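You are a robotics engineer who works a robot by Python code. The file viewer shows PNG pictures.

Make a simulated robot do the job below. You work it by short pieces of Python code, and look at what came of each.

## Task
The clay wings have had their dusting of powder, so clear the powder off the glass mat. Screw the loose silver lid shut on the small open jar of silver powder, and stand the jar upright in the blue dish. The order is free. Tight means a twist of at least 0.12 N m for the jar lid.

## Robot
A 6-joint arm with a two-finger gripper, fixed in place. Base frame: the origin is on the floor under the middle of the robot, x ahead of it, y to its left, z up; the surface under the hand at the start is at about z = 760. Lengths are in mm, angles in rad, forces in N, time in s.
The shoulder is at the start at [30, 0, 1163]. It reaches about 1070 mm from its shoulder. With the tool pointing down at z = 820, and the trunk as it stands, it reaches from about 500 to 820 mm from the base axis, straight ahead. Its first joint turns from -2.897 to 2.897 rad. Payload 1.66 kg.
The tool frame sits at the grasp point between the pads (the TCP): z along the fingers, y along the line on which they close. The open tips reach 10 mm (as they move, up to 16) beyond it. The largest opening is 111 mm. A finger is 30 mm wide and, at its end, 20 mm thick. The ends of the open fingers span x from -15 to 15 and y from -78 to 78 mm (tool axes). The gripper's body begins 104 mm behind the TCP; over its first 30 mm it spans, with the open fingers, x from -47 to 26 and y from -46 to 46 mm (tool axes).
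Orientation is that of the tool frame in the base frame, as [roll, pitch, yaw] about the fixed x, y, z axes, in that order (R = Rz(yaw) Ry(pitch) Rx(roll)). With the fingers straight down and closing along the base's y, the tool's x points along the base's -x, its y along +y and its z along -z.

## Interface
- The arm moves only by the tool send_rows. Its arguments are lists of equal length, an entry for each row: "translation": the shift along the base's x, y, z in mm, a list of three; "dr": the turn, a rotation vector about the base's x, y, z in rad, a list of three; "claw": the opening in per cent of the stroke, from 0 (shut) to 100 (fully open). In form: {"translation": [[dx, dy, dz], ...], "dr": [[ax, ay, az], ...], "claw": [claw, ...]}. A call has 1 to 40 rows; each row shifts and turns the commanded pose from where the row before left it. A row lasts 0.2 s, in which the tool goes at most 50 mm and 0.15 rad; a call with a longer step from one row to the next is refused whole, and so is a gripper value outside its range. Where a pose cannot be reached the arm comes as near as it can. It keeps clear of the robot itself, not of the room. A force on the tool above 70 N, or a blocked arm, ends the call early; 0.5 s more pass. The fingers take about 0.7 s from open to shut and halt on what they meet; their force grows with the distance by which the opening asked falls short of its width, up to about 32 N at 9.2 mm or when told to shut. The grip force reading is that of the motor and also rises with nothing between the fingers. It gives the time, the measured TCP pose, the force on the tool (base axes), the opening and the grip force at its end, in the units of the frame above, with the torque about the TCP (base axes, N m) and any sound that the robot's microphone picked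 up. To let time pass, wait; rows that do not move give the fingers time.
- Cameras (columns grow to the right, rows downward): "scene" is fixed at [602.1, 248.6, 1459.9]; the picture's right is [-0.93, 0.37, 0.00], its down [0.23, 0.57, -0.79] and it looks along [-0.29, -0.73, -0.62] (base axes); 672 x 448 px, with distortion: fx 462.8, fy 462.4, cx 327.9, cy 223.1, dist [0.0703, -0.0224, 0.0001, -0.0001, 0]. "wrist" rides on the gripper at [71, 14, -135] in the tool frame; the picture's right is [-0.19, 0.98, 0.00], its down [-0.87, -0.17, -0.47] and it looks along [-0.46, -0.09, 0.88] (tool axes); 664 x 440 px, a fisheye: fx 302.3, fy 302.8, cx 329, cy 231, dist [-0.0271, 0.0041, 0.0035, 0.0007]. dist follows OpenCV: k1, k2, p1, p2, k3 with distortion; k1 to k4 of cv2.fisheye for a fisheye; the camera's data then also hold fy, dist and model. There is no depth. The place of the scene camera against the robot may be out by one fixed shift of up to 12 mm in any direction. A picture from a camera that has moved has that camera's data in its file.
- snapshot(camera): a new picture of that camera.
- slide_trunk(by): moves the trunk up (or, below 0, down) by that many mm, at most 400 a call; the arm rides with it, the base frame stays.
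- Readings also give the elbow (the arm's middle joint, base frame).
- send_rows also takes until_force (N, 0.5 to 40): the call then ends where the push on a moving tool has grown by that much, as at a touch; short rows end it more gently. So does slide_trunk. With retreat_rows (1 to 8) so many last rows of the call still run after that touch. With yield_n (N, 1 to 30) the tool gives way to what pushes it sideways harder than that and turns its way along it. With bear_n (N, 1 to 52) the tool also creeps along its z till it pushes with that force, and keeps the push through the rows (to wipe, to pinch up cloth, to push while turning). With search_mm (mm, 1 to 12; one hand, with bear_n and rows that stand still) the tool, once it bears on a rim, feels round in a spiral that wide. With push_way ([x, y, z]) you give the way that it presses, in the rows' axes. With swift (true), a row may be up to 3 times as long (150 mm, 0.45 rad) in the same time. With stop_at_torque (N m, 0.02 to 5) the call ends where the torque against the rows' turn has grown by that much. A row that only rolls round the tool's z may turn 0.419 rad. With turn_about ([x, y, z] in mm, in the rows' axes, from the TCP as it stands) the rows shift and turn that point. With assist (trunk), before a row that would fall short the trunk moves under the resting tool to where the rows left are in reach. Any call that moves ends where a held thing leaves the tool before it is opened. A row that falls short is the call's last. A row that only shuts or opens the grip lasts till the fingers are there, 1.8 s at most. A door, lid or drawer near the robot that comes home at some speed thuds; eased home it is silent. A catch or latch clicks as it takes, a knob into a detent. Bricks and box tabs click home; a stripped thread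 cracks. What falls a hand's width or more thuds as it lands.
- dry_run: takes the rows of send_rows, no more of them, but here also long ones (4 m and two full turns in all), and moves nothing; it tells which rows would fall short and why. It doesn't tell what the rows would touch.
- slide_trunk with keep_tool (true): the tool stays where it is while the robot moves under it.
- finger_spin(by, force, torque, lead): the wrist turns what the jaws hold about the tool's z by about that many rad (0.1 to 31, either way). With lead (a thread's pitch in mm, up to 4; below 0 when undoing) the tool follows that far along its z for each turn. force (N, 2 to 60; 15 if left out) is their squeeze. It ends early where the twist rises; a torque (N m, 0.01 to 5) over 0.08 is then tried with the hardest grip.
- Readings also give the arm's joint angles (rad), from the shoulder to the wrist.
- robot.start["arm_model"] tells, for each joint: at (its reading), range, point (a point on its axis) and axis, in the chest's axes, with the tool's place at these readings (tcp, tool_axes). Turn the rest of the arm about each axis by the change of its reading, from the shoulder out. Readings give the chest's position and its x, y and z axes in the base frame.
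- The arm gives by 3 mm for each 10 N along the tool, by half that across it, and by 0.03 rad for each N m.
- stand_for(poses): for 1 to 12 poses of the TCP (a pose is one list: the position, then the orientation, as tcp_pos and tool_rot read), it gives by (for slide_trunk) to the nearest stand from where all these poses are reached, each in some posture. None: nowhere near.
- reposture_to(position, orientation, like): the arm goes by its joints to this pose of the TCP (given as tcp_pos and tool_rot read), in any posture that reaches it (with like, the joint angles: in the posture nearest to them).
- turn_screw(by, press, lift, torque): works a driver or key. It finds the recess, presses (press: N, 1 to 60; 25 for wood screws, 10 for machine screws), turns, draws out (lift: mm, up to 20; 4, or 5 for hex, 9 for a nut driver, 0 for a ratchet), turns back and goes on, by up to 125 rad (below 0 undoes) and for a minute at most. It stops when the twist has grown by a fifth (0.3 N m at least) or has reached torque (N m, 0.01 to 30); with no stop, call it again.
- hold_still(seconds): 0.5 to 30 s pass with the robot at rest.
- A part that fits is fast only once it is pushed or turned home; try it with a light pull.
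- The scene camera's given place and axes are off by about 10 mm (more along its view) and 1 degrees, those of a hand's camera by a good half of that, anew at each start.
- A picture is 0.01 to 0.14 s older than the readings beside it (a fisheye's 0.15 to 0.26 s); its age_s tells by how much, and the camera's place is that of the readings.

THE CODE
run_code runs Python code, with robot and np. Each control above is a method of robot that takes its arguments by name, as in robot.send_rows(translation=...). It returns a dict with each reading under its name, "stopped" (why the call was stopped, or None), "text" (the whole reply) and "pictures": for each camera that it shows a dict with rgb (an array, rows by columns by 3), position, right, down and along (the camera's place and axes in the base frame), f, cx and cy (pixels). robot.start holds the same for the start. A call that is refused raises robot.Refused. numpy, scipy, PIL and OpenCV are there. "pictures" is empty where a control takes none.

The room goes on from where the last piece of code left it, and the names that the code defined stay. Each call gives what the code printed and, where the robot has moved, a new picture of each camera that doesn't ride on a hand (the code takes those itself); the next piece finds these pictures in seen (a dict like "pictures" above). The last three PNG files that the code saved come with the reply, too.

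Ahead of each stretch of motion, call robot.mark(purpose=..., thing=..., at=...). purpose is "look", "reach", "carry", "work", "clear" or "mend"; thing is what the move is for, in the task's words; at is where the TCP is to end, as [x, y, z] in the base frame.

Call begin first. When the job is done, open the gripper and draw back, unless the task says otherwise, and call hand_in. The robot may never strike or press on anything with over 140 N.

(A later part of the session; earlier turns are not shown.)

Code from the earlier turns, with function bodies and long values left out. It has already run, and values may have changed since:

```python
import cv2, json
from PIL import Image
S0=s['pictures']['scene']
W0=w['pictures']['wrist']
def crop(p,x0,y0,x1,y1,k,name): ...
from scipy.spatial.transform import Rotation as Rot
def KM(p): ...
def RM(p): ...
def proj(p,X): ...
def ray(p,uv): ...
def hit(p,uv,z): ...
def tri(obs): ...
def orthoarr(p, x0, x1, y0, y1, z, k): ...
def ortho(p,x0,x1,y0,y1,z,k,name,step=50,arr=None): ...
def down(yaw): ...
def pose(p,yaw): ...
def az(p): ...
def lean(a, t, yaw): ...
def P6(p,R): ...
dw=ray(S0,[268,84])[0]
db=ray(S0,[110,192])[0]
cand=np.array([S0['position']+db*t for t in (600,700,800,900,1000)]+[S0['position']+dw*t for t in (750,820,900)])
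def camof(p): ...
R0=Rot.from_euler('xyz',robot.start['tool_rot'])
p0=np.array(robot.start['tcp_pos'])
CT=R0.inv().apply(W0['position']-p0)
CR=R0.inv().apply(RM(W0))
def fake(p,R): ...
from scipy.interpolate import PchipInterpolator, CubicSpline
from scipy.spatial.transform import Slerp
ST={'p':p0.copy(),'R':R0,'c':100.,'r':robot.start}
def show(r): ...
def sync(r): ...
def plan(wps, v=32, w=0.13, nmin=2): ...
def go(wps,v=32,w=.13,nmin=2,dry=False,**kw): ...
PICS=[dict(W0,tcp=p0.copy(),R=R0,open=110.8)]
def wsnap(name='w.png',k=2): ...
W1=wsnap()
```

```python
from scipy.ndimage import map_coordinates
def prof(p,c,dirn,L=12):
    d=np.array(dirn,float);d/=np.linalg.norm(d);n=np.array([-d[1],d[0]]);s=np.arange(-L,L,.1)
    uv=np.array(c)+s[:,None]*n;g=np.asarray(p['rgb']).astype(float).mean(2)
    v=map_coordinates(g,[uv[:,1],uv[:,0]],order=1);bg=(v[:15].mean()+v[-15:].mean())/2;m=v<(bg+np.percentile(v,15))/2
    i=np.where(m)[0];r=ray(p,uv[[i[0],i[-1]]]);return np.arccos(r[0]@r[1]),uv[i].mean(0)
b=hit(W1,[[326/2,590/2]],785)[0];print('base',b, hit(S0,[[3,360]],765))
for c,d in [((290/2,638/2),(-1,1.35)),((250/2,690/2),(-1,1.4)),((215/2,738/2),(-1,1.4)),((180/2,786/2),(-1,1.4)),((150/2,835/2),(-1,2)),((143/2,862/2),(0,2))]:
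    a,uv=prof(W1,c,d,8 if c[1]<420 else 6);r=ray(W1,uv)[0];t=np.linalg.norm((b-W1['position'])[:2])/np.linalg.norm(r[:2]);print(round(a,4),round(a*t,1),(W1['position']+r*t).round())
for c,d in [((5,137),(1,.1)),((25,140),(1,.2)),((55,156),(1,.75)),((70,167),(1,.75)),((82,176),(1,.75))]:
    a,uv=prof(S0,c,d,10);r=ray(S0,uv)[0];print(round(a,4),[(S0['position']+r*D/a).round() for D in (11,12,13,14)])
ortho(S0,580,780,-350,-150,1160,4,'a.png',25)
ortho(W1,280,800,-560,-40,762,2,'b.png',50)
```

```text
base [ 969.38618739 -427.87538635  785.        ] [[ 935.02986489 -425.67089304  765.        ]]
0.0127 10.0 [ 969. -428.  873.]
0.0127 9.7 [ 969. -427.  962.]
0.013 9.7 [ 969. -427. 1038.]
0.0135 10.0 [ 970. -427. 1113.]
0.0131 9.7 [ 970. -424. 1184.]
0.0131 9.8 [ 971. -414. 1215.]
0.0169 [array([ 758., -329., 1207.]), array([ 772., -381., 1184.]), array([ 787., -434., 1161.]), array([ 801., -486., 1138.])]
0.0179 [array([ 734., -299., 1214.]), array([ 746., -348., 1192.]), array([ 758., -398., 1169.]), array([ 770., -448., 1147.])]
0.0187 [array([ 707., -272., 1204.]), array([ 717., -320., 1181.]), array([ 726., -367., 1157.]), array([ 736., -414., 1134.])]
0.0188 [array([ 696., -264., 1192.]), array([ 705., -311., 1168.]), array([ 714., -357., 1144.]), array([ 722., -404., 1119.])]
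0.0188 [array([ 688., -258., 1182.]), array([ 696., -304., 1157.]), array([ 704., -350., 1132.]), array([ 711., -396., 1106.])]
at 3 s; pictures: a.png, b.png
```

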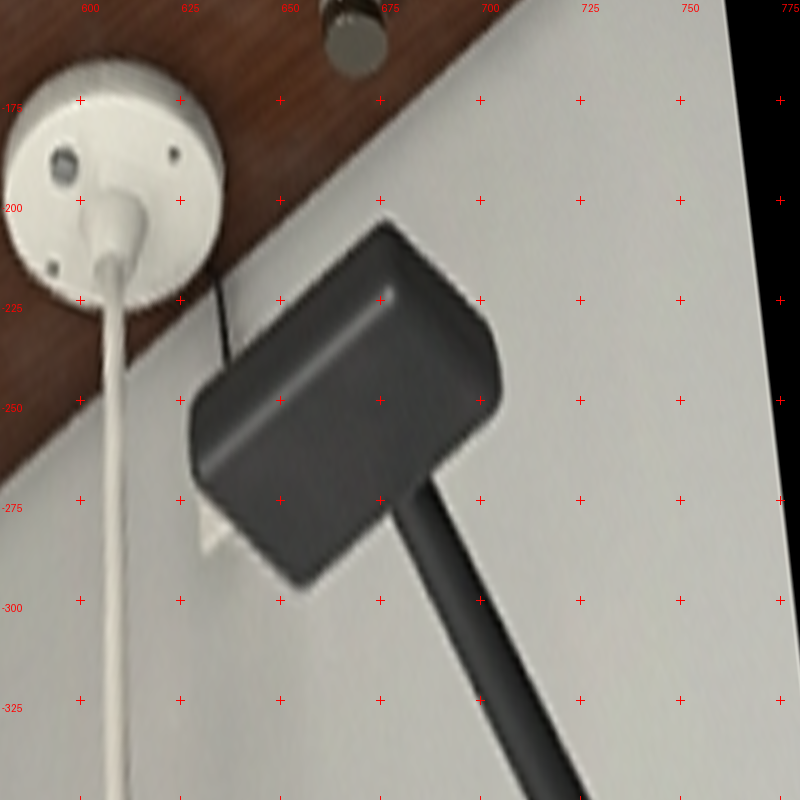

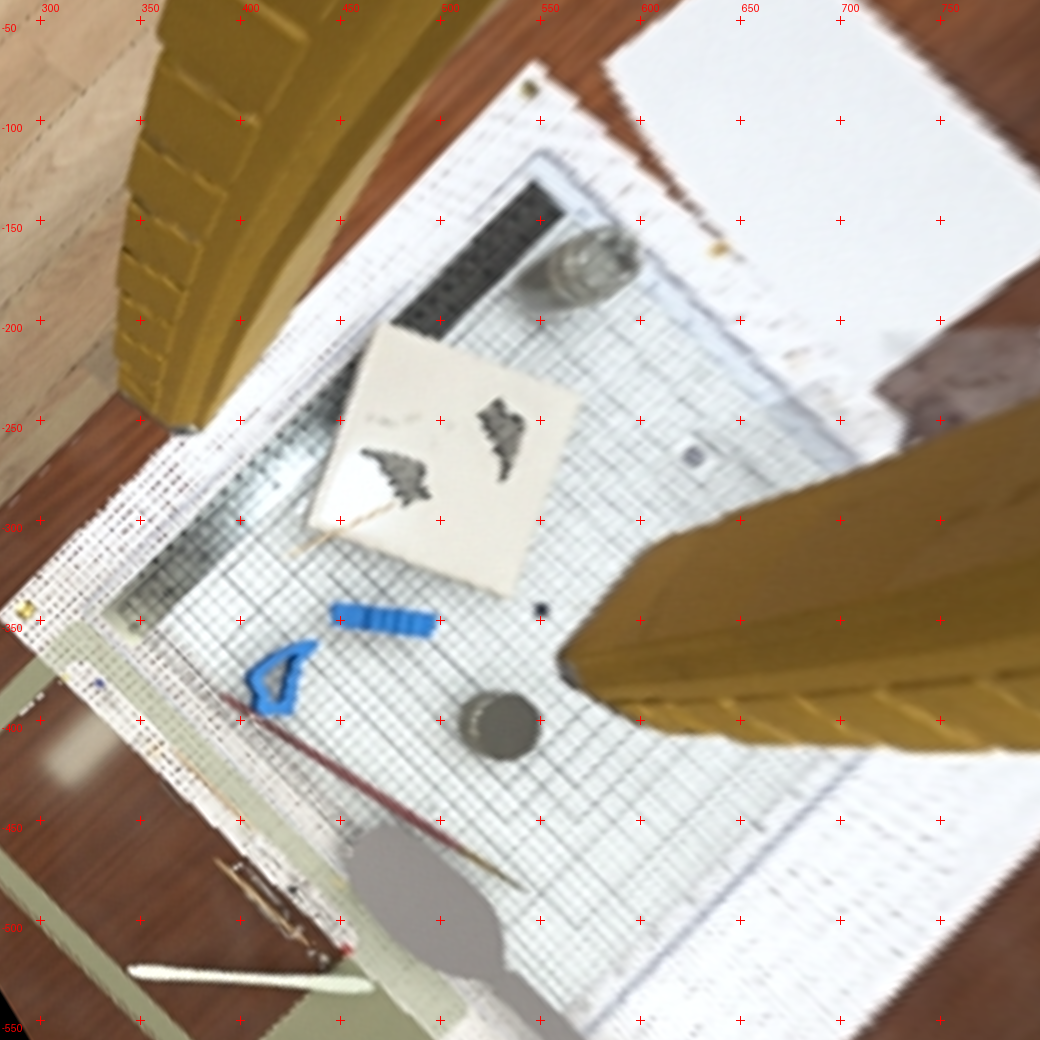

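```python
r=robot.slide_trunk(by=-120);show(r);sync(r)
W2=wsnap()
ortho(W2,280,800,-560,-40,762,2,'b.png',50)
```

```text
{'stopped': None, 'time_s': 4.8, 'tcp_pos': [321.7, -320.5, 900.2], 'tool_rot': [-2.885, 0.042, -2.234], 'wrist_force': [-0.3, -0.5, -0.1], 'torque': [-0.04, -0.01, -0.02], 'opening': 66.5, 'gripper_force': 0.8, 'joint angles': [0.89, 0.155, 0.0, 2.475, 0.099, 1.328, -1.805], 'elbow': [68.8, -43.4, 1413.0], 'trunk travel left (down, up)': [-41.0, 549.0]}
pic 2
at 5 s; pictures: scene, w.png, b.png
```

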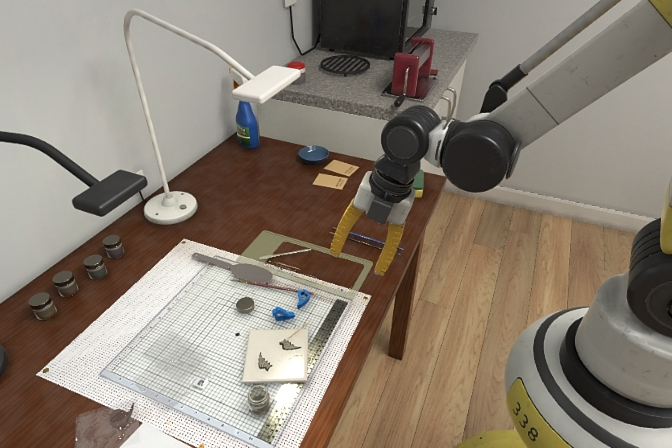

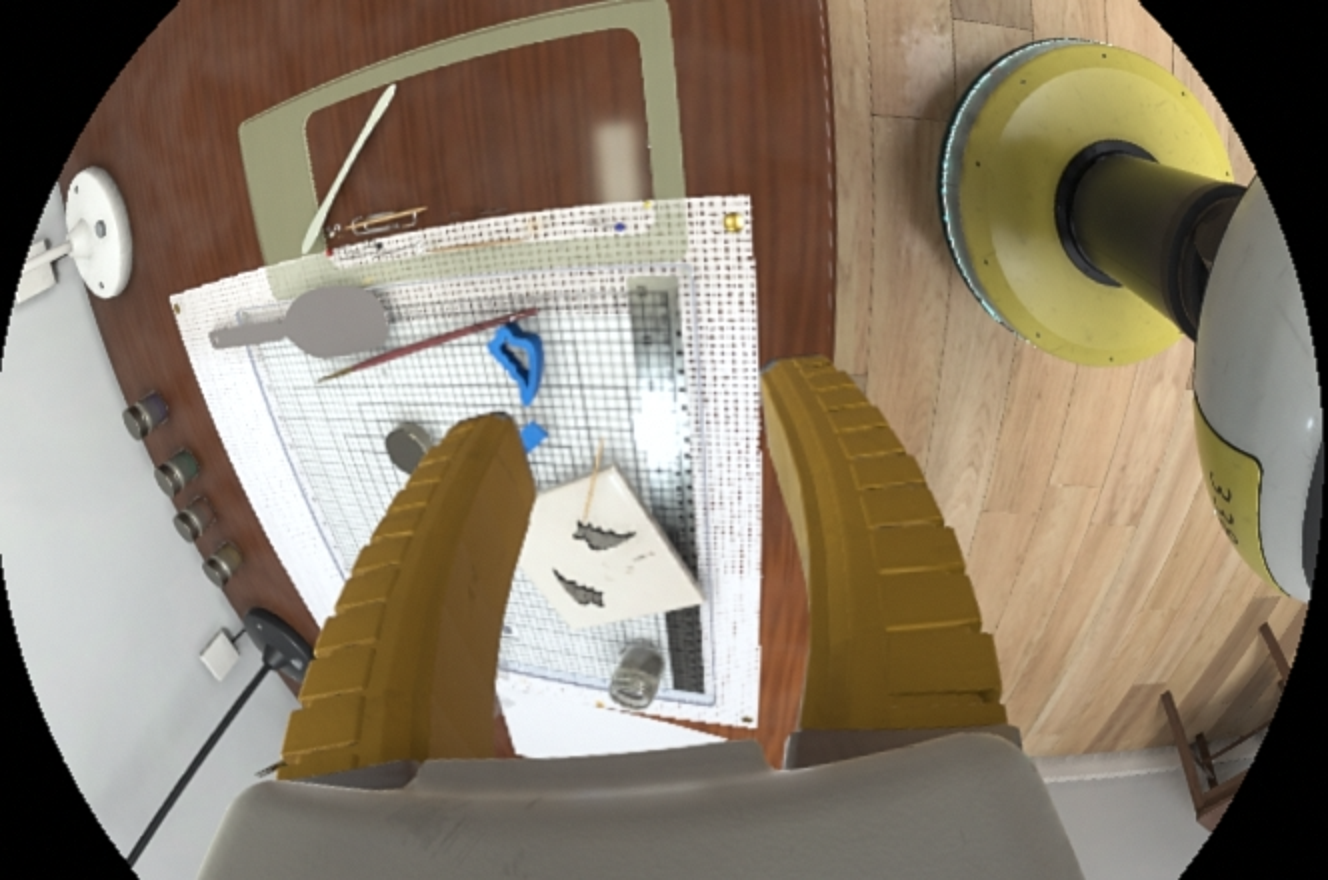

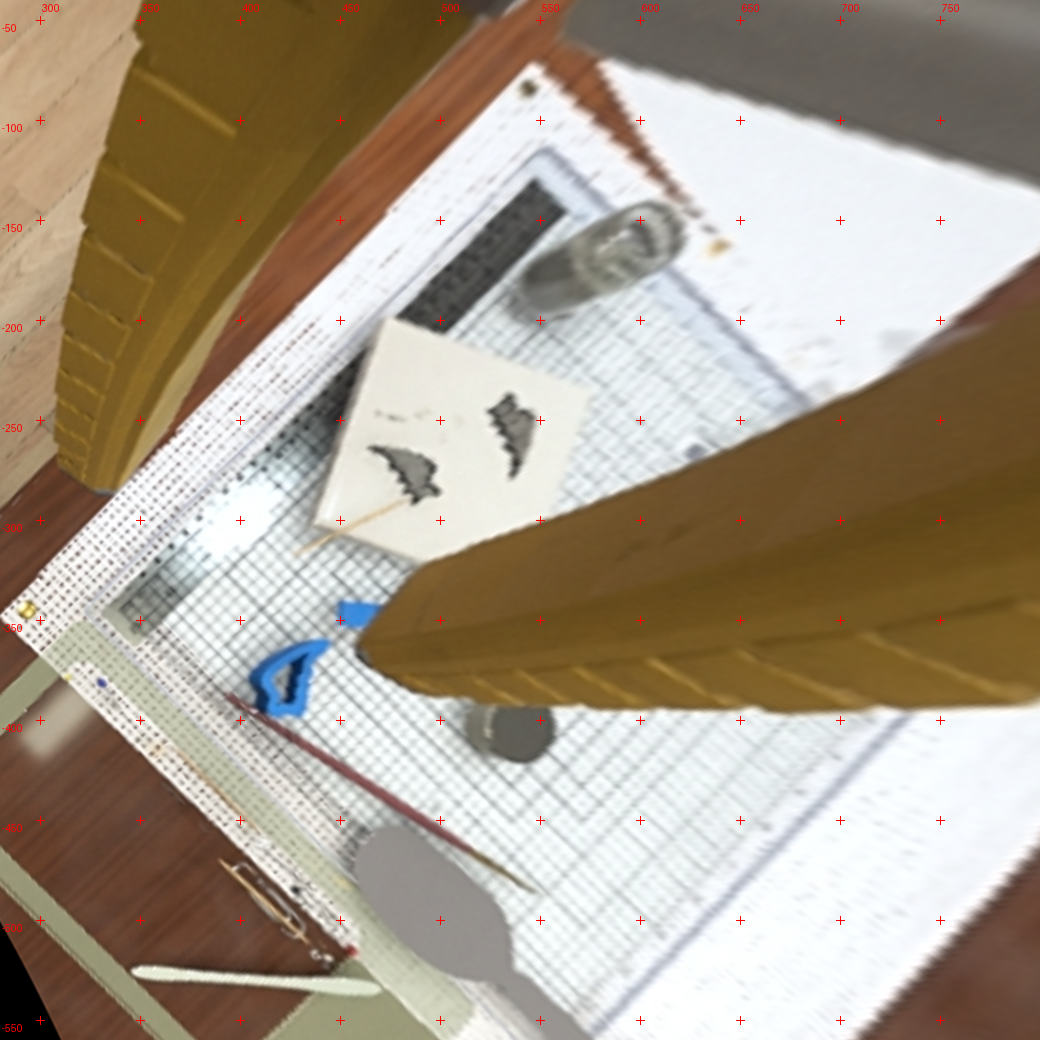

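```python
S2=seen['scene']
q=ST['r']['joint angles'];a=-q[0];e=np.array([np.cos(a),np.sin(a),0]);nrm=np.array([-np.sin(a),np.cos(a),0])
rs=np.arange(0,650,1.);zs=np.arange(1450,850,-1.);RR,ZZ=np.meshgrid(rs,zs);ims=[]
for off in (0,-50):
    X=np.array([30,0,0])+RR.ravel()[:,None]*e+nrm*off+np.c_[0*ZZ.ravel(),0*ZZ.ravel(),ZZ.ravel()]
    uv=proj(S2,X).astype(np.float32);im=cv2.remap(np.asarray(S2['rgb']).astype(np.uint8),uv[:,0].reshape(RR.shape),uv[:,1].reshape(RR.shape),cv2.INTER_CUBIC)
    sz=ST['r']['chest position'][2];el=np.array([374.4*np.sin(q[1]),sz+374.4*np.cos(q[1])]);j=el+345.5*np.array([np.sin(q[3]),np.cos(q[3])]);wc=j+[100,0]
    for c in (el,j,wc): cv2.circle(im,(int(c[0]),int(1450-c[1])),3,(255,0,0),-1);cv2.circle(im,(int(c[0]),int(1450-c[1])),50,(255,0,0),1)
    ims.append(im)
print(sz,el,j,wc);Image.fromarray(np.hstack(ims)).save('a.png')
for W,uv in ((W1,(644/2,150/2)),(W2,(618/2,163/2))):
  for z in (760,764):
    h=hit(W,[uv],z)[0];d=h-W['position'];d[2]*=-1;d/=np.linalg.norm(d)
    t=np.linalg.lstsq(np.c_[dw,-d],h-S0['position'],rcond=None)[0];print(z,S0['position']+t[0]*dw,h+t[1]*d)
```

```text
1043.0 [  57.79990917 1412.91151712] [ 271.42657922 1141.37165661] [ 371.42657922 1141.37165661]
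760 [ 415.1298661  -481.85045686 1164.75838703] [ 414.19088005 -481.70627982 1164.99640213]
764 [ 415.3602196  -480.95051729 1165.12201144] [ 412.55710955 -480.52011247 1165.83254651]
760 [ 416.61008478 -476.06757386 1167.0949855 ] [ 420.15896009 -476.54461633 1166.02743762]
764 [ 416.86665029 -475.06522983 1167.49998686] [ 418.24468259 -475.25046597 1167.08545681]
at 5 s; pictures: a.png
```

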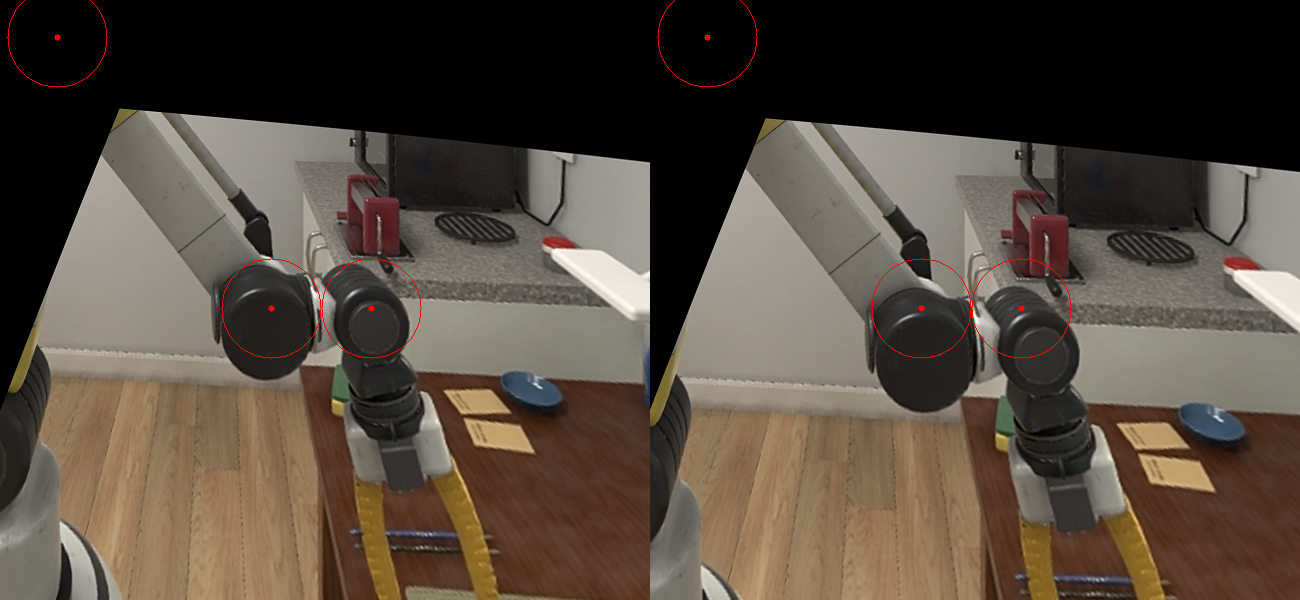

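```python
YL=5.30
robot.mark(purpose='reach',thing='silver lid',at=[523,-401,782])
go([([470,-380,850],down(YL-.3),55),([522,-401,818],down(YL),52)],v=26)
W3=wsnap()
ortho(W3,420,680,-480,-220,765,4,'b.png',20)
```

```text
{'stopped': None, 'time_s': 7.8, 'tcp_pos': [521.6, -400.5, 817.9], 'tool_rot': [3.141, 0.003, -0.981], 'wrist_force': [0.4, -0.4, -0.2], 'torque': [0.02, -0.01, -0.02], 'opening': 59.4, 'gripper_force': 1.2, 'joint angles': [0.684, 0.827, 0.0, 2.295, 0.002, 1.574, -2.843], 'elbow': [243.4, -173.0, 1296.6], 'trunk travel left (down, up)': [-41.0, 549.0]}
{"joints allow a turn about the tool's z of": [5.76, -0.175]}
pic 3
at 8 s; pictures: scene, w.png, b.png
```

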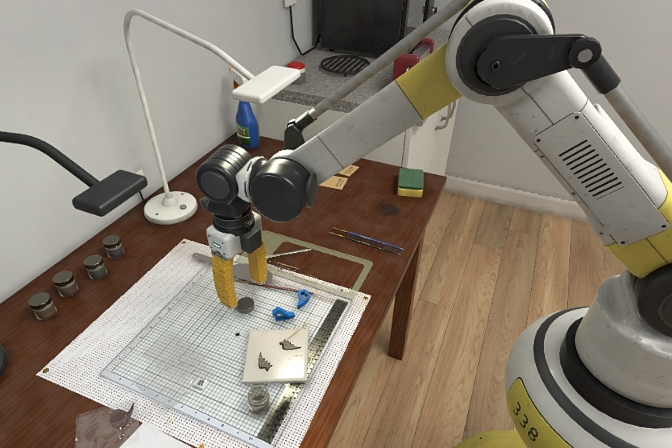

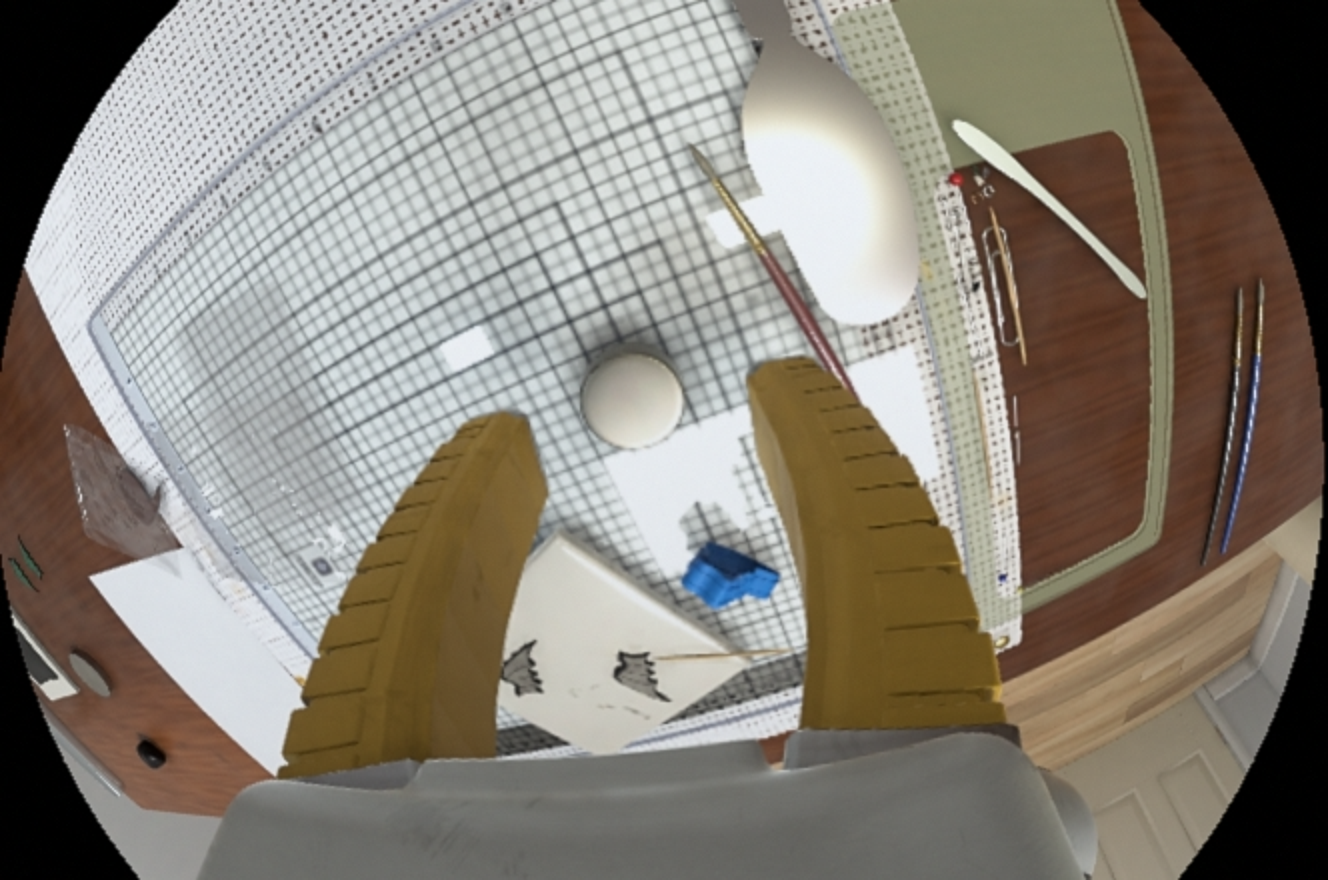

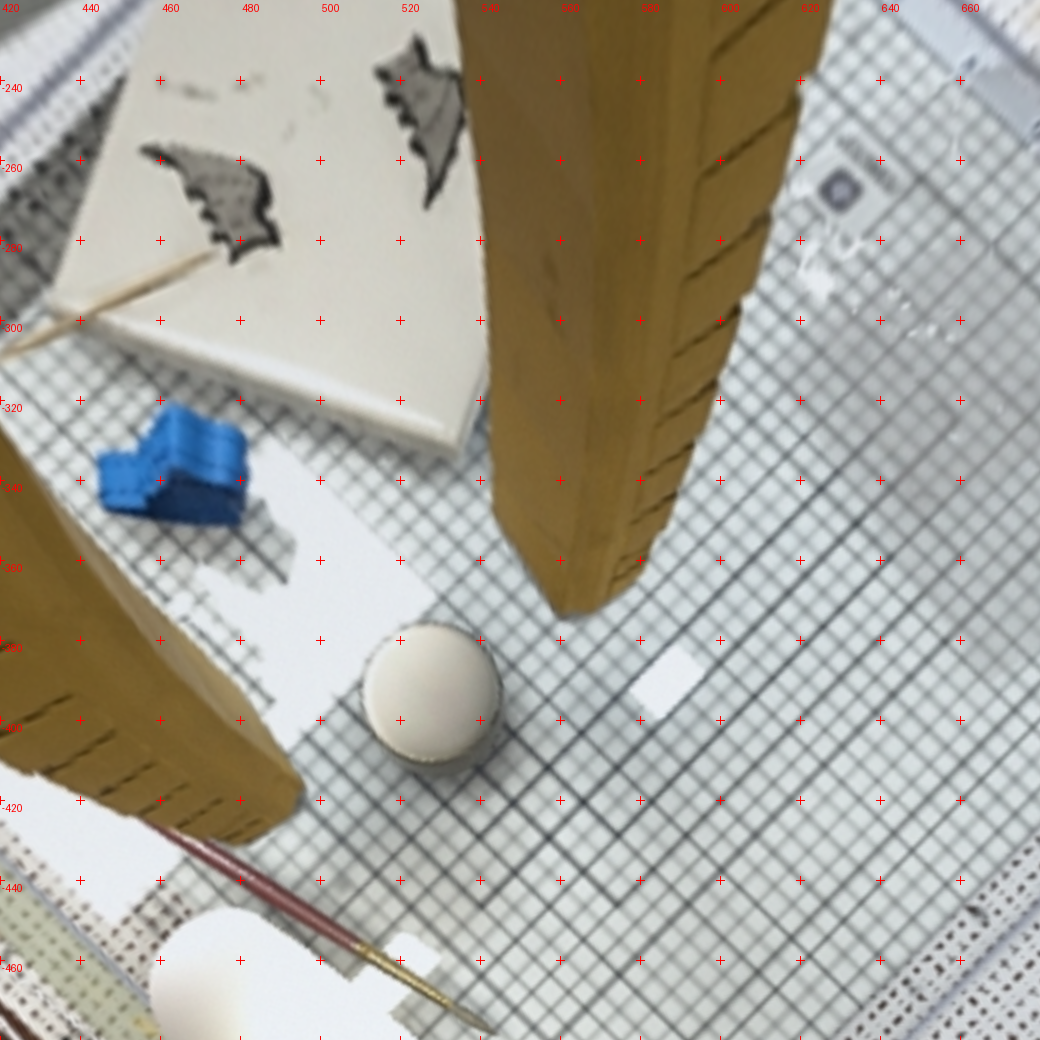

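```python
from scipy.optimize import least_squares
from scipy.ndimage import gaussian_filter
FE={'tack1':[291,-343,762],'tack2':[604,-645,762],'tack3':[545,-84,762],'dot':[549,-342,765],'gem':[627,-266,764],'red':[450,-513,764],'blue':[328,-381,763],
'wing1':[474,-272,773],'wing2':[522,-259,773],'stick1':[346,-522,764],'stick2':[457,-529,764],'br1':[150,-452,762],'br2':[266,-560,762],'fr1':[236,-430,761],'fr2':[390,-568,761],'fr3':[422,-620,761],
'card1':[183,-730,760],'card2':[243,-779,760],'card3':[138,-786,760],'card4':[185,-845,760],'paper':[583,-72,760],'yel':[640,-163,762],'ferr':[508,-460,768],'ruler':[548,-134,765]}
def gmask(p):
    if p['model']!='fisheye': return p.get('mask',np.zeros((448,672),bool))
    im=np.asarray(p['rgb']).astype(np.uint8);h=cv2.cvtColor(im,cv2.COLOR_RGB2HSV)
    m=((h[...,0]>14)&(h[...,0]<28)&(h[...,1]>120)).astype(np.uint8);m=cv2.morphologyEx(m,cv2.MORPH_OPEN,np.ones((11,11)));m=cv2.dilate(m,np.ones((7,7)))
    cv2.fillPoly(m,[np.array([[95,440],[115,390],[380,364],[515,358],[552,400],[552,440]])],1)
    yy,xx=np.mgrid[:440,:664];return (m>0)|(np.hypot(xx-329,yy-231)>322)
def corr(p,x):
    q=dict(p)
    if p['model']=='fisheye':
        R=p['R'];q['position']=p['position']+R.apply(x[:3]);D=R*Rot.from_rotvec(x[3:6])*R.inv()
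    else: q['position']=p['position']+x[6:9];D=Rot.from_rotvec(x[9:12])
    q['right'],q['down'],q['along']=D.apply(RM(p));return q
def vis(p,X,h=5):
    if 'gm' not in p: p['gm']=gmask(p)
    uv=proj(p,np.array(X)+[[0,0,0],[h,h,0],[-h,h,0],[h,-h,0],[-h,-h,0]]).round().astype(int);H,Wd=p['gm'].shape
    if (uv<2).any() or (uv[:,0]>Wd-3).any() or (uv[:,1]>H-3).any(): return False
    return not p['gm'][uv[:,1],uv[:,0]].any()
def patch(p,X,h,k=3,sg=1.3):
    a=orthoarr(p,X[0]-h,X[0]+h+.01,X[1]-h-.01,X[1]+h,X[2],k).astype(np.float32);return gaussian_filter(a,(sg*k,sg*k,0))
def match(views,FE,x,srch,thr=.8):
    V=[corr(v,x) for v in views];obs=[]
    for n,X in FE.items():
        X=np.array(X,float);ids=[i for i,v in enumerate(V) if vis(v,X)]
        if len(ids)<2: continue
        ref=min(ids,key=lambda i:np.linalg.norm(V[i]['position']-X)**2/(V[i]['position'][2]-X[2])*(1 if V[i]['model']=='fisheye' else 1.5))
        h=20 if n[:4] in('wing','card','br1','br2') else 11
        T=patch(V[ref],X,h);o=[(n,ref,proj(V[ref],X)[0],1.)]
        for i in ids:
            if i==ref: continue
            s=srch[1] if V[i]['model']!='fisheye' else srch[0]
            M=cv2.matchTemplate(patch(V[i],X,h+s),T,cv2.TM_CCOEFF_NORMED);_,mx,_,(u,v)=cv2.minMaxLoc(M)
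            if mx>thr and 0<u<M.shape[1]-1 and 0<v<M.shape[0]-1:
                du=(M[v,u-1]-M[v,u+1])/(2*(M[v,u-1]-2*mx+M[v,u+1]));dv=(M[v-1,u]-M[v+1,u])/(2*(M[v-1,u]-2*mx+M[v+1,u]))
                o.append((n,i,proj(V[i],X+[(u+du)/3-s,-((v+dv)/3-s),0])[0],mx))
        if len(o)>1: obs+=o
    return obs
def BA(views,FE,obs,x0,verbose=True):
    names=sorted({o[0] for o in obs});ix={n:i for i,n in enumerate(names)};nv=len(views)
    byv=[([ix[o[0]] for o in obs if o[1]==i],np.array([o[2] for o in obs if o[1]==i]).reshape(-1,2)) for i in range(nv)]
    def vx(z,i):
        x=z[:12].copy();x[:6]+=z[12+6*i:18+6*i];return x
    def f(z):
        P=z[12+6*nv:].reshape(-1,3);r=[]
        for i,(ids,uv) in enumerate(byv):
            if len(ids): r.append((proj(corr(views[i],vx(z,i)),P[ids])-uv).ravel()/.35)
        r.append(z[:12]/np.r_[[4]*3,[.01]*3,[12]*3,[.02]*3]);r.append((z[12:12+6*nv].reshape(-1,6)/np.r_[[.3]*3,[.001]*3]).ravel());return np.concatenate(r)
    z=np.r_[x0,np.zeros(6*nv),np.array([FE[n] for n in names],float).ravel()]
    s=least_squares(f,z,loss='soft_l1',f_scale=1.5,x_scale='jac');P=s.x[12+6*nv:].reshape(-1,3);sd=np.sqrt(np.diag(np.linalg.pinv(s.jac.T@s.jac)))
    print('x',s.x[:12].round(4),'\nsd',sd[:12].round(4))
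    for n in names:
        if verbose: print(n,P[ix[n]].round(1),[(o[1],round(float(np.linalg.norm(proj(corr(views[o[1]],vx(s.x,o[1])),P[ix[n]])[0]-o[2])),1)) for o in obs if o[0]==n])
    return s.x[:12],{**FE,**{n:P[ix[n]] for n in names}},[corr(views[i],vx(s.x,i)) for i in range(nv)]
np.set_printoptions(suppress=True,linewidth=160)
views=[S0]+PICS
obs=match(views,FE,np.zeros(12),(10,32));XC,FE1,VC=BA(views,FE,obs,np.zeros(12),False)
obs=match(views,FE,XC,(6,6));XC,FE1,VC=BA(views,FE,obs,XC)
```

```text
x [ -1.8395   4.5965  -1.4194   0.0004  -0.0038   0.0066 -12.4363  -7.756   -7.2108  -0.0065   0.0016   0.0217] 
sd [1.1761 1.4831 3.1976 0.0023 0.0025 0.0056 6.0522 3.064  6.0731 0.0044 0.005  0.0065]
x [ -2.2549   3.844   -2.1475  -0.0001  -0.0037   0.0031  -4.8625 -11.5311 -12.8813  -0.008    0.01     0.0179] 
sd [1.158  1.4426 3.2113 0.0021 0.0025 0.0053 5.3921 3.1354 5.9081 0.0043 0.0052 0.0058]
blue [ 329.2 -380.6  761. ] [(3, 0.2), (0, 0.3), (1, 0.3), (2, 0.2), (4, 0.3)]
br1 [ 150.5 -452.8  761.9] [(1, 0.1), (0, 0.1)]
br2 [ 266.7 -559.2  763.7] [(1, 0.3), (0, 0.5), (4, 0.2)]
card1 [ 185.1 -733.5  757.1] [(1, 0.0), (0, 0.0)]
card2 [ 245.6 -782.2  757.4] [(1, 0.1), (0, 0.1)]
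card3 [ 139.9 -790.   757.3] [(1, 0.0), (0, 0.0)]
dot [ 552.8 -340.7  762.1] [(2, 0.1), (0, 0.1), (1, 0.1)]
fr1 [ 237.1 -431.6  760.7] [(2, 0.6), (0, 0.3), (1, 0.7), (4, 1.1)]
fr2 [ 387.4 -569.3  757.9] [(4, 0.4), (0, 0.6), (1, 0.5), (3, 0.4)]
fr3 [ 424.1 -619.2  762.6] [(2, 0.2), (0, 0.2), (3, 0.1)]
gem [ 628.  -262.8  762.6] [(4, 0.1), (0, 0.2), (2, 0.2)]
paper [582.8 -70.1 760. ] [(2, 0.1), (1, 0.1)]
red [ 448.3 -513.6  761. ] [(4, 0.3), (0, 0.2), (3, 0.5)]
ruler [ 549.1 -131.6  763.6] [(2, 0.1), (3, 0.1)]
stick2 [ 456.2 -529.6  762.4] [(4, 0.4), (0, 0.3), (1, 1.0), (2, 0.5), (3, 0.5)]
tack1 [ 291.5 -342.4  760.3] [(3, 0.2), (0, 0.2), (1, 0.1), (2, 0.2)]
tack2 [ 609.7 -646.   760.2] [(2, 0.2), (1, 0.2), (3, 0.2)]
tack3 [544.9 -82.1 761.6] [(2, 0.1), (1, 0.0), (3, 0.1)]
wing1 [ 473.5 -270.1  773. ] [(4, 0.3), (0, 0.1), (2, 0.1), (3, 0.4)]
yel [ 641.2 -160.1  761. ] [(2, 0.3), (3, 0.2)]
at 8 s; pictures: none, as the robot has not moved
```

```python
def virt(p,X,half=35,k=6):
    # undistorted upright view centred on X, k px per mm at X
    X=np.array(X,float);d=X-p['position'];d/=np.linalg.norm(d);r=np.cross(d,[0,0,1.]);r/=np.linalg.norm(r);dn=np.cross(d,r)
    s=np.arange(-half,half,1/k);A,B=np.meshgrid(s,s);uv=proj(p,X+A.ravel()[:,None]*r+B.ravel()[:,None]*dn).astype(np.float32)
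    im=cv2.remap(np.asarray(p['rgb']).astype(np.uint8),uv[:,0].reshape(A.shape),uv[:,1].reshape(A.shape),cv2.INTER_CUBIC)
    def to(P):
        v=np.asarray(P)-p['position'];v=v/(v@d)[:,None]*np.linalg.norm(X-p['position']);return np.c_[(v@r+half)*k,(v@dn+half)*k]
    return im,to
def circ(c,r,n=60):
    t=np.linspace(0,2*np.pi,n,endpoint=False);return np.array(c,float)+np.c_[r*np.cos(t),r*np.sin(t),0*t]
def sheet(Vs,X,circs,name,half=32,k=6):
    rows=[[],[]]
    for v in Vs:
        im,to=virt(v,X,half,k);rows[0].append(im.copy())
        for j,(c,r) in enumerate(circs):
            for u in to(circ(c,r,40)): cv2.circle(im,(int(round(u[0])),int(round(u[1]))),1,[(255,0,0),(0,200,0),(0,0,255),(255,0,255)][j%4],-1)
        rows[1].append(im)
    Image.fromarray(np.vstack([np.hstack(r) for r in rows])).save(name)
L,e=tri([(VC[0],(20+901/4-.5,220+335/4-.5)),(VC[2],(492/2-.5,369/2-.5)),(VC[4],(632/2-.5,400.5/2-.5))]);print(L,e)
sheet([VC[0],VC[1],VC[2],VC[4]],L-[0,0,5],[(L,16.5),([L[0],L[1],763],16.5)],'a.png',28,6)
J,e=tri([(VC[0],(20+953/4-.5,220+693/4-.5)),(VC[2],(673/2-.5,576/2-.5)),(VC[3],(632/2-.5,692/2-.5))]);print(J,e)
sheet([VC[0],VC[2],VC[3]],J-[0,0,18],[(J,14.5),([J[0],J[1],763],17)],'b.png',35,7)
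crop(W3,220,150,440,260,6,'c.png')
print(proj(VC[4],W3['tcp']+W3['R'].apply([[0,0,0],[0,0,14],[0,29.7,14],[0,-29.7,14],[10,29.7,14],[10,-29.7,14]]))*6-[220*6-3,150*6-3])
```

```text
[ 523.4 -397.1  774.2] [0.3, 1.1, 1.3]
[ 546.3 -182.7  800.5] [2.0, 1.6, 0.4]
[[603.57691396 464.83943746]
 [607.64787427 394.59159083]
 [924.87819814 338.03992411]
 [302.94282601 451.13167606]
 [909.76692891 237.53099789]
 [273.43642925 357.19109415]]
at 8 s; pictures: a.png, b.png, c.png
```

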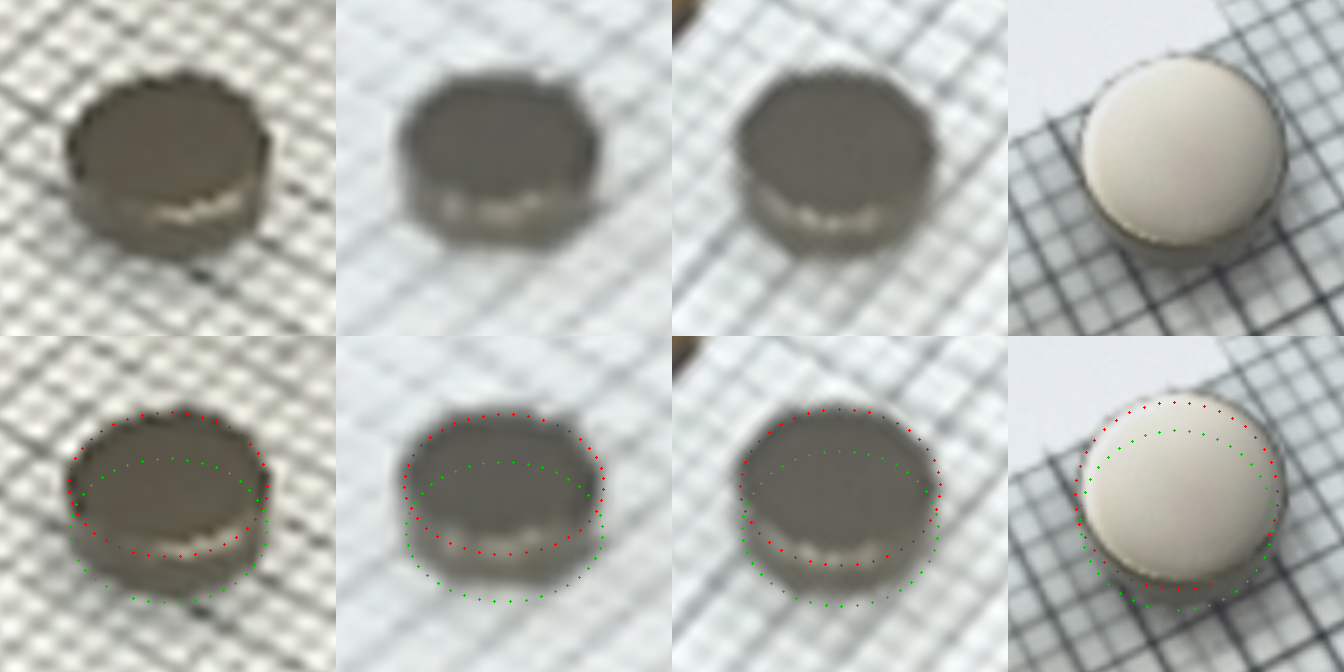

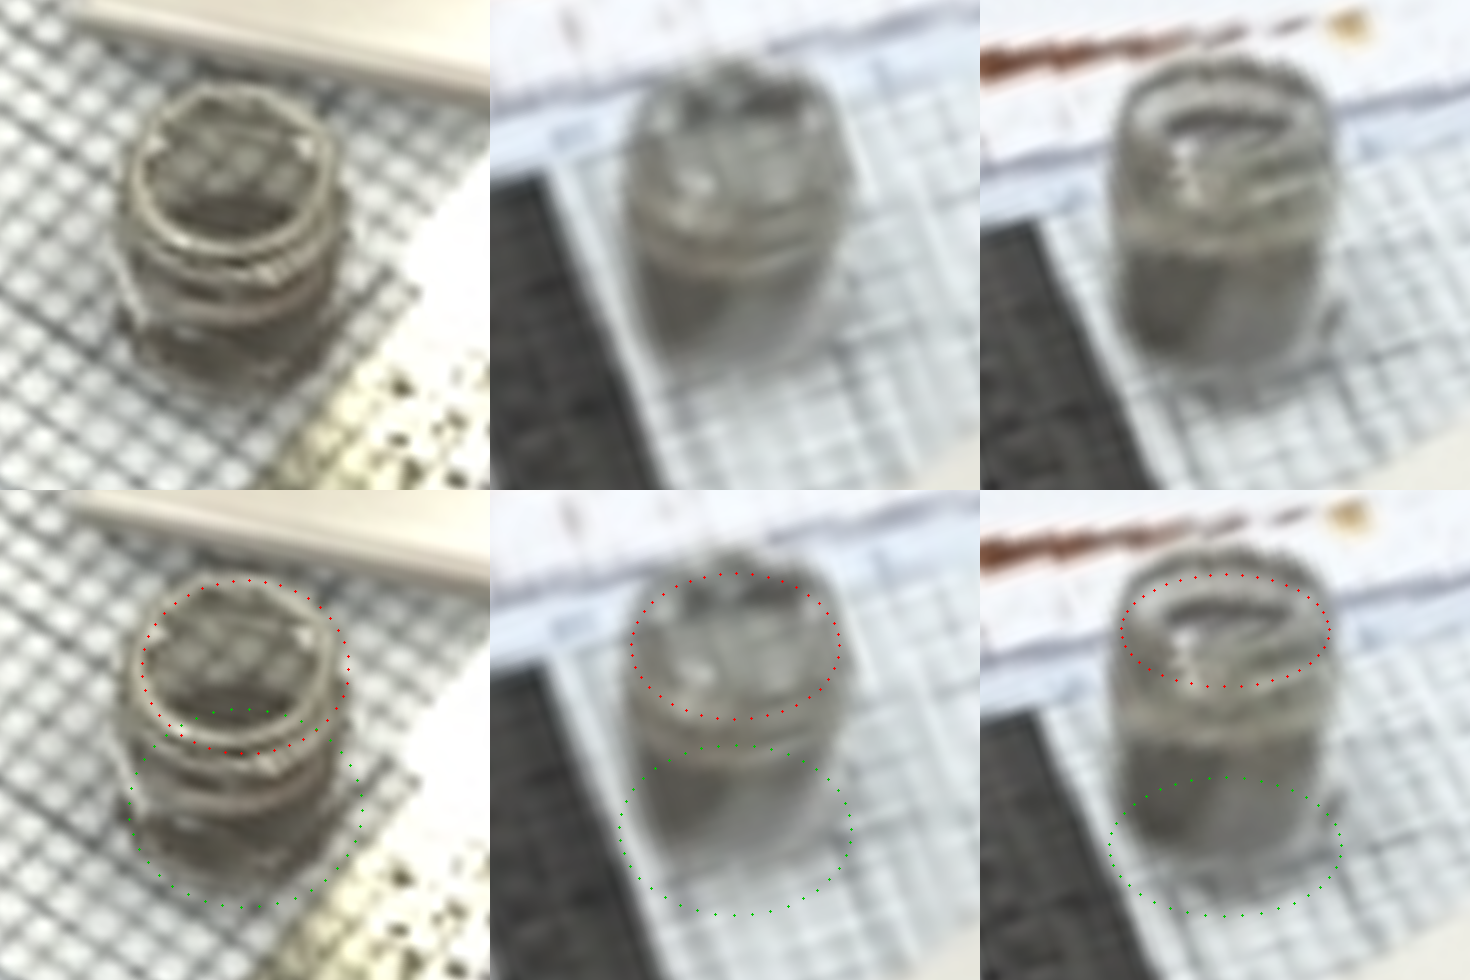

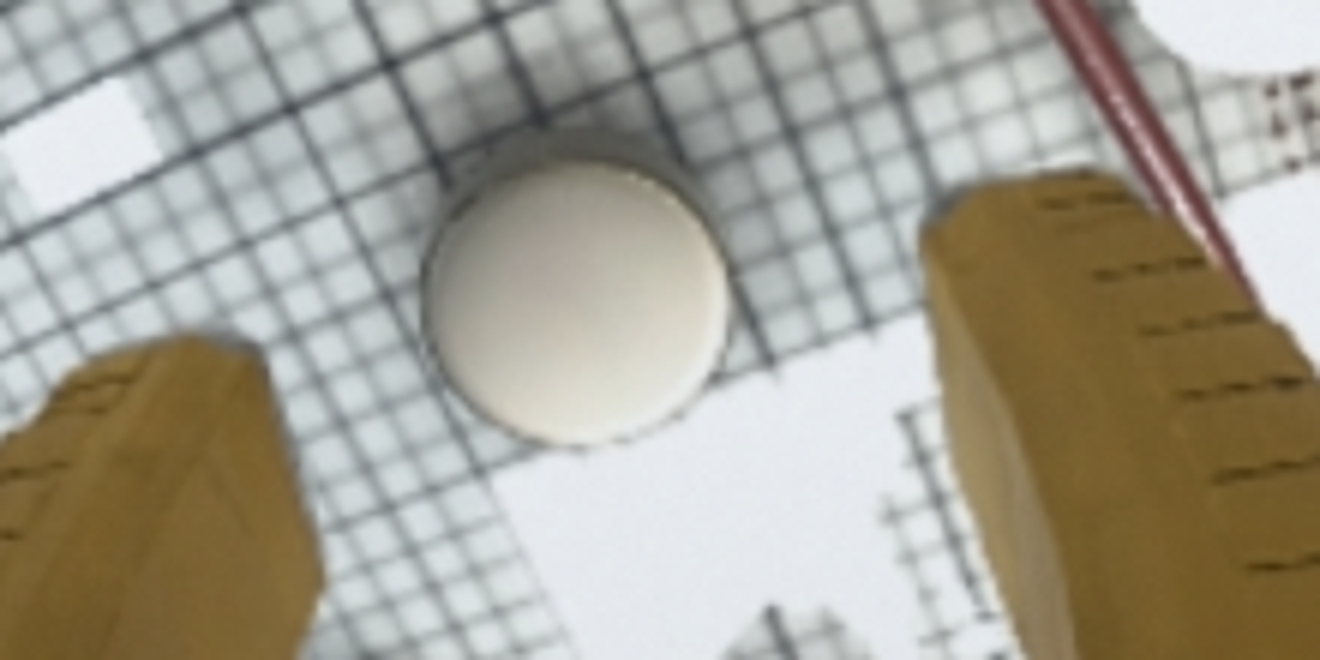

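```python
Lc=hit(VC[4],[[315.7,200.0]],774.5)[0];print(Lc)
rows,p,R,c,_,_=plan([([Lc[0],Lc[1],789],None,40)],v=6)
n=10
rows['translation']+=[[0,0,-1.5]]*n+[[0,0,2.0]];rows['dr']+=[[0,0,0]]*(n+1);rows['claw']+=[40]*(n+1)
robot.mark(purpose='reach',thing='silver lid',at=[float(Lc[0]),float(Lc[1]),780])
r=robot.send_rows(**rows,until_force=3,retreat_rows=1);sync(r);ST['c']=40;print(r['text'])
W4=wsnap()
crop(W4,220,150,440,280,6,'c.png')
```

```text
[ 524.11281224 -396.07595704  774.5       ]
time_s: 11.4
tcp_pos: [521.9, -395.8, 784.0]
tool_rot: [3.141, 0.001, -0.981]
wrist_force: [-0.1, 0.7, -0.6]
torque: [-0.02, -0.02, -0.03]
opening: 44.7
gripper_force: 1.5
joint angles: [0.677, 0.885, 0.0, 2.363, 0.002, 1.573, -2.836]
elbow: [254.4, -181.3, 1278.3]
joints allow a turn about the tool's z of: [5.76, -0.175]
a touch in row 13; it went on from row 18
trunk travel left (down, up): [-41.0, 549.0]
chest position: [-0.4, 1.4, 1042.9]
chest axes: [[1.0, 0.0, 0.0], [0.0, 1.0, 0.0], [0.0, 0.0, 1.0]]
pic 4
at 11 s; pictures: scene, w.png, c.png
```

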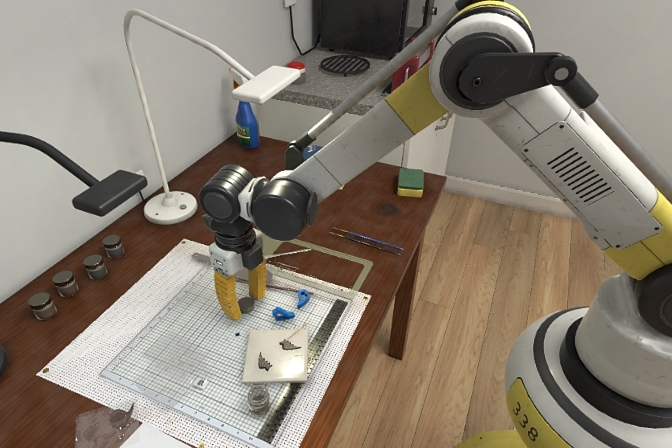

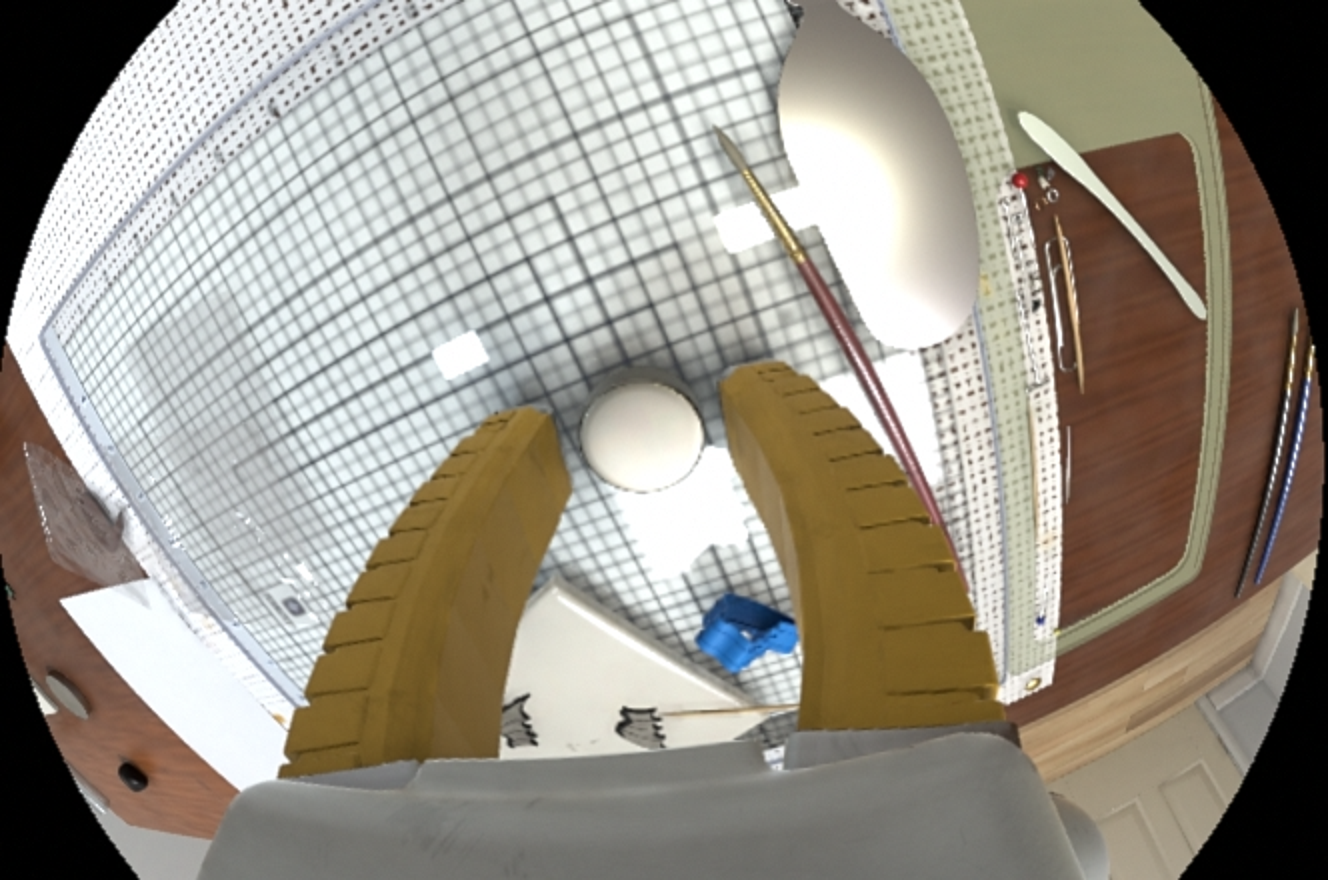

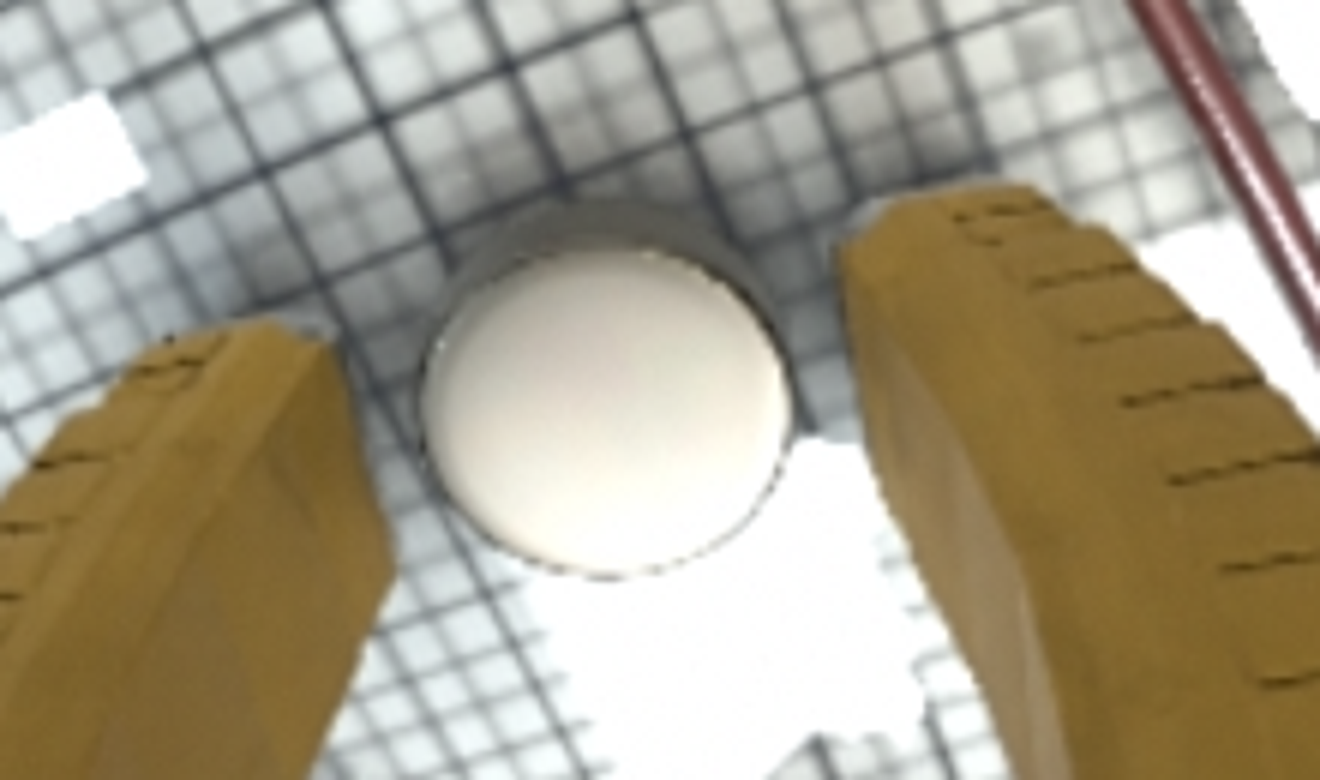

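```python
views=[S0]+PICS
obs=match(views,FE,XC,(6,6));XC,FE1,VC=BA(views,FE,obs,XC,False)
from scipy.spatial import ConvexHull
def sil(v,m,dirs):
    P=np.vstack([circ([m[0],m[1],m[2]],m[4],120),circ([m[0],m[1],m[3]],m[4],120)]);uv=proj(v,P);s=uv@dirs.T;return s.max(0),uv[s.argmax(0)]
tt=np.linspace(0,2*np.pi,36,endpoint=False);DIRS=np.c_[np.cos(tt),np.sin(tt)]
def edges(v,m):
    g=np.asarray(v['rgb']).astype(float).mean(2);h,uv=sil(v,m,DIRS);out=[]
    for d,u in zip(DIRS,uv):
        s=np.arange(-2.5,2.5,.05);q=u+s[:,None]*d;val=map_coordinates(g,[q[:,1],q[:,0]],order=1);th=(val.min()+val[-20:].mean())/2
        i=np.where(val<th)[0];out.append(q[i[-1]]@d if len(i) else u@d)
    return np.array(out)
m=np.array([524,-396.5,775,764,16.5])
tops={4:[315.7,200.0],5:[220+608/6-.5,150+413/6-.5]}
for it in range(3):
    E={i:edges(VC[i],m) for i in (0,1,2)}
    def f(m):
        r=[sil(VC[i],m,DIRS)[0]-E[i] for i in E]
        for i,c in tops.items():
            uv=proj(VC[i],circ(m[:3],m[4]));r.append(((uv.max(0)+uv.min(0))/2-c)*1.5)
        return np.concatenate(r)
    s=least_squares(f,m,loss='soft_l1',f_scale=.4);m=s.x
print(m.round(2),s.fun[-4:].round(2))
for z in (774,776,778):
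    print(z,[ (hit(VC[i],[tops[i]],z)[0]).round(1) for i in tops], W4['R'].inv().apply(hit(VC[5],[tops[5]],z)[0]-W4['tcp']).round(1), np.linalg.norm(np.diff(hit(VC[5],[[220+420/6-.5,150+425/6],[220+796/6-.5,150+400/6]],z),axis=0)).round(1))
sheet([VC[0],VC[1],VC[2],VC[5]],m[:3]-[0,0,5],[(m[:3],m[4]),([m[0],m[1],m[3]],m[4])],'a.png',28,6)
S4=corr(seen['scene'],XC);im,to=virt(S4,m[:3],50,9)
for u in to(W4['tcp']+W4['R'].apply([[x,y,z] for x in(-10,10) for y in(-22.3,22.3) for z in (0,16)])): cv2.circle(im,tuple(int(a) for a in u),3,(255,0,0),-1)
Image.fromarray(im).save('b.png')
```

```text
x [ -2.956    3.9486  -2.4772   0.0006  -0.0031  -0.      -6.8471  -9.9686 -15.3396  -0.0112   0.0099   0.0195] 
sd [1.0555 1.392  3.1832 0.0018 0.0023 0.0051 4.2824 2.5852 5.6708 0.0035 0.0037 0.0055]
[ 522.87 -395.26  776.76  766.51   16.73] [ 0.55  0.42 -0.   -0.9 ]
774 [array([ 523. , -394.8,  774. ]), array([ 522.5, -394.4,  774. ])] [-0.8 -1.3 10. ] 34.5
776 [array([ 523.2, -395.6,  776. ]), array([ 522.8, -395.3,  776. ])] [ 0.1 -1.1  8. ] 34.0
778 [array([ 523.5, -396.4,  778. ]), array([ 523.2, -396.2,  778. ])] [ 1.  -0.8  6. ] 33.6
at 11 s; pictures: a.png, b.png
```

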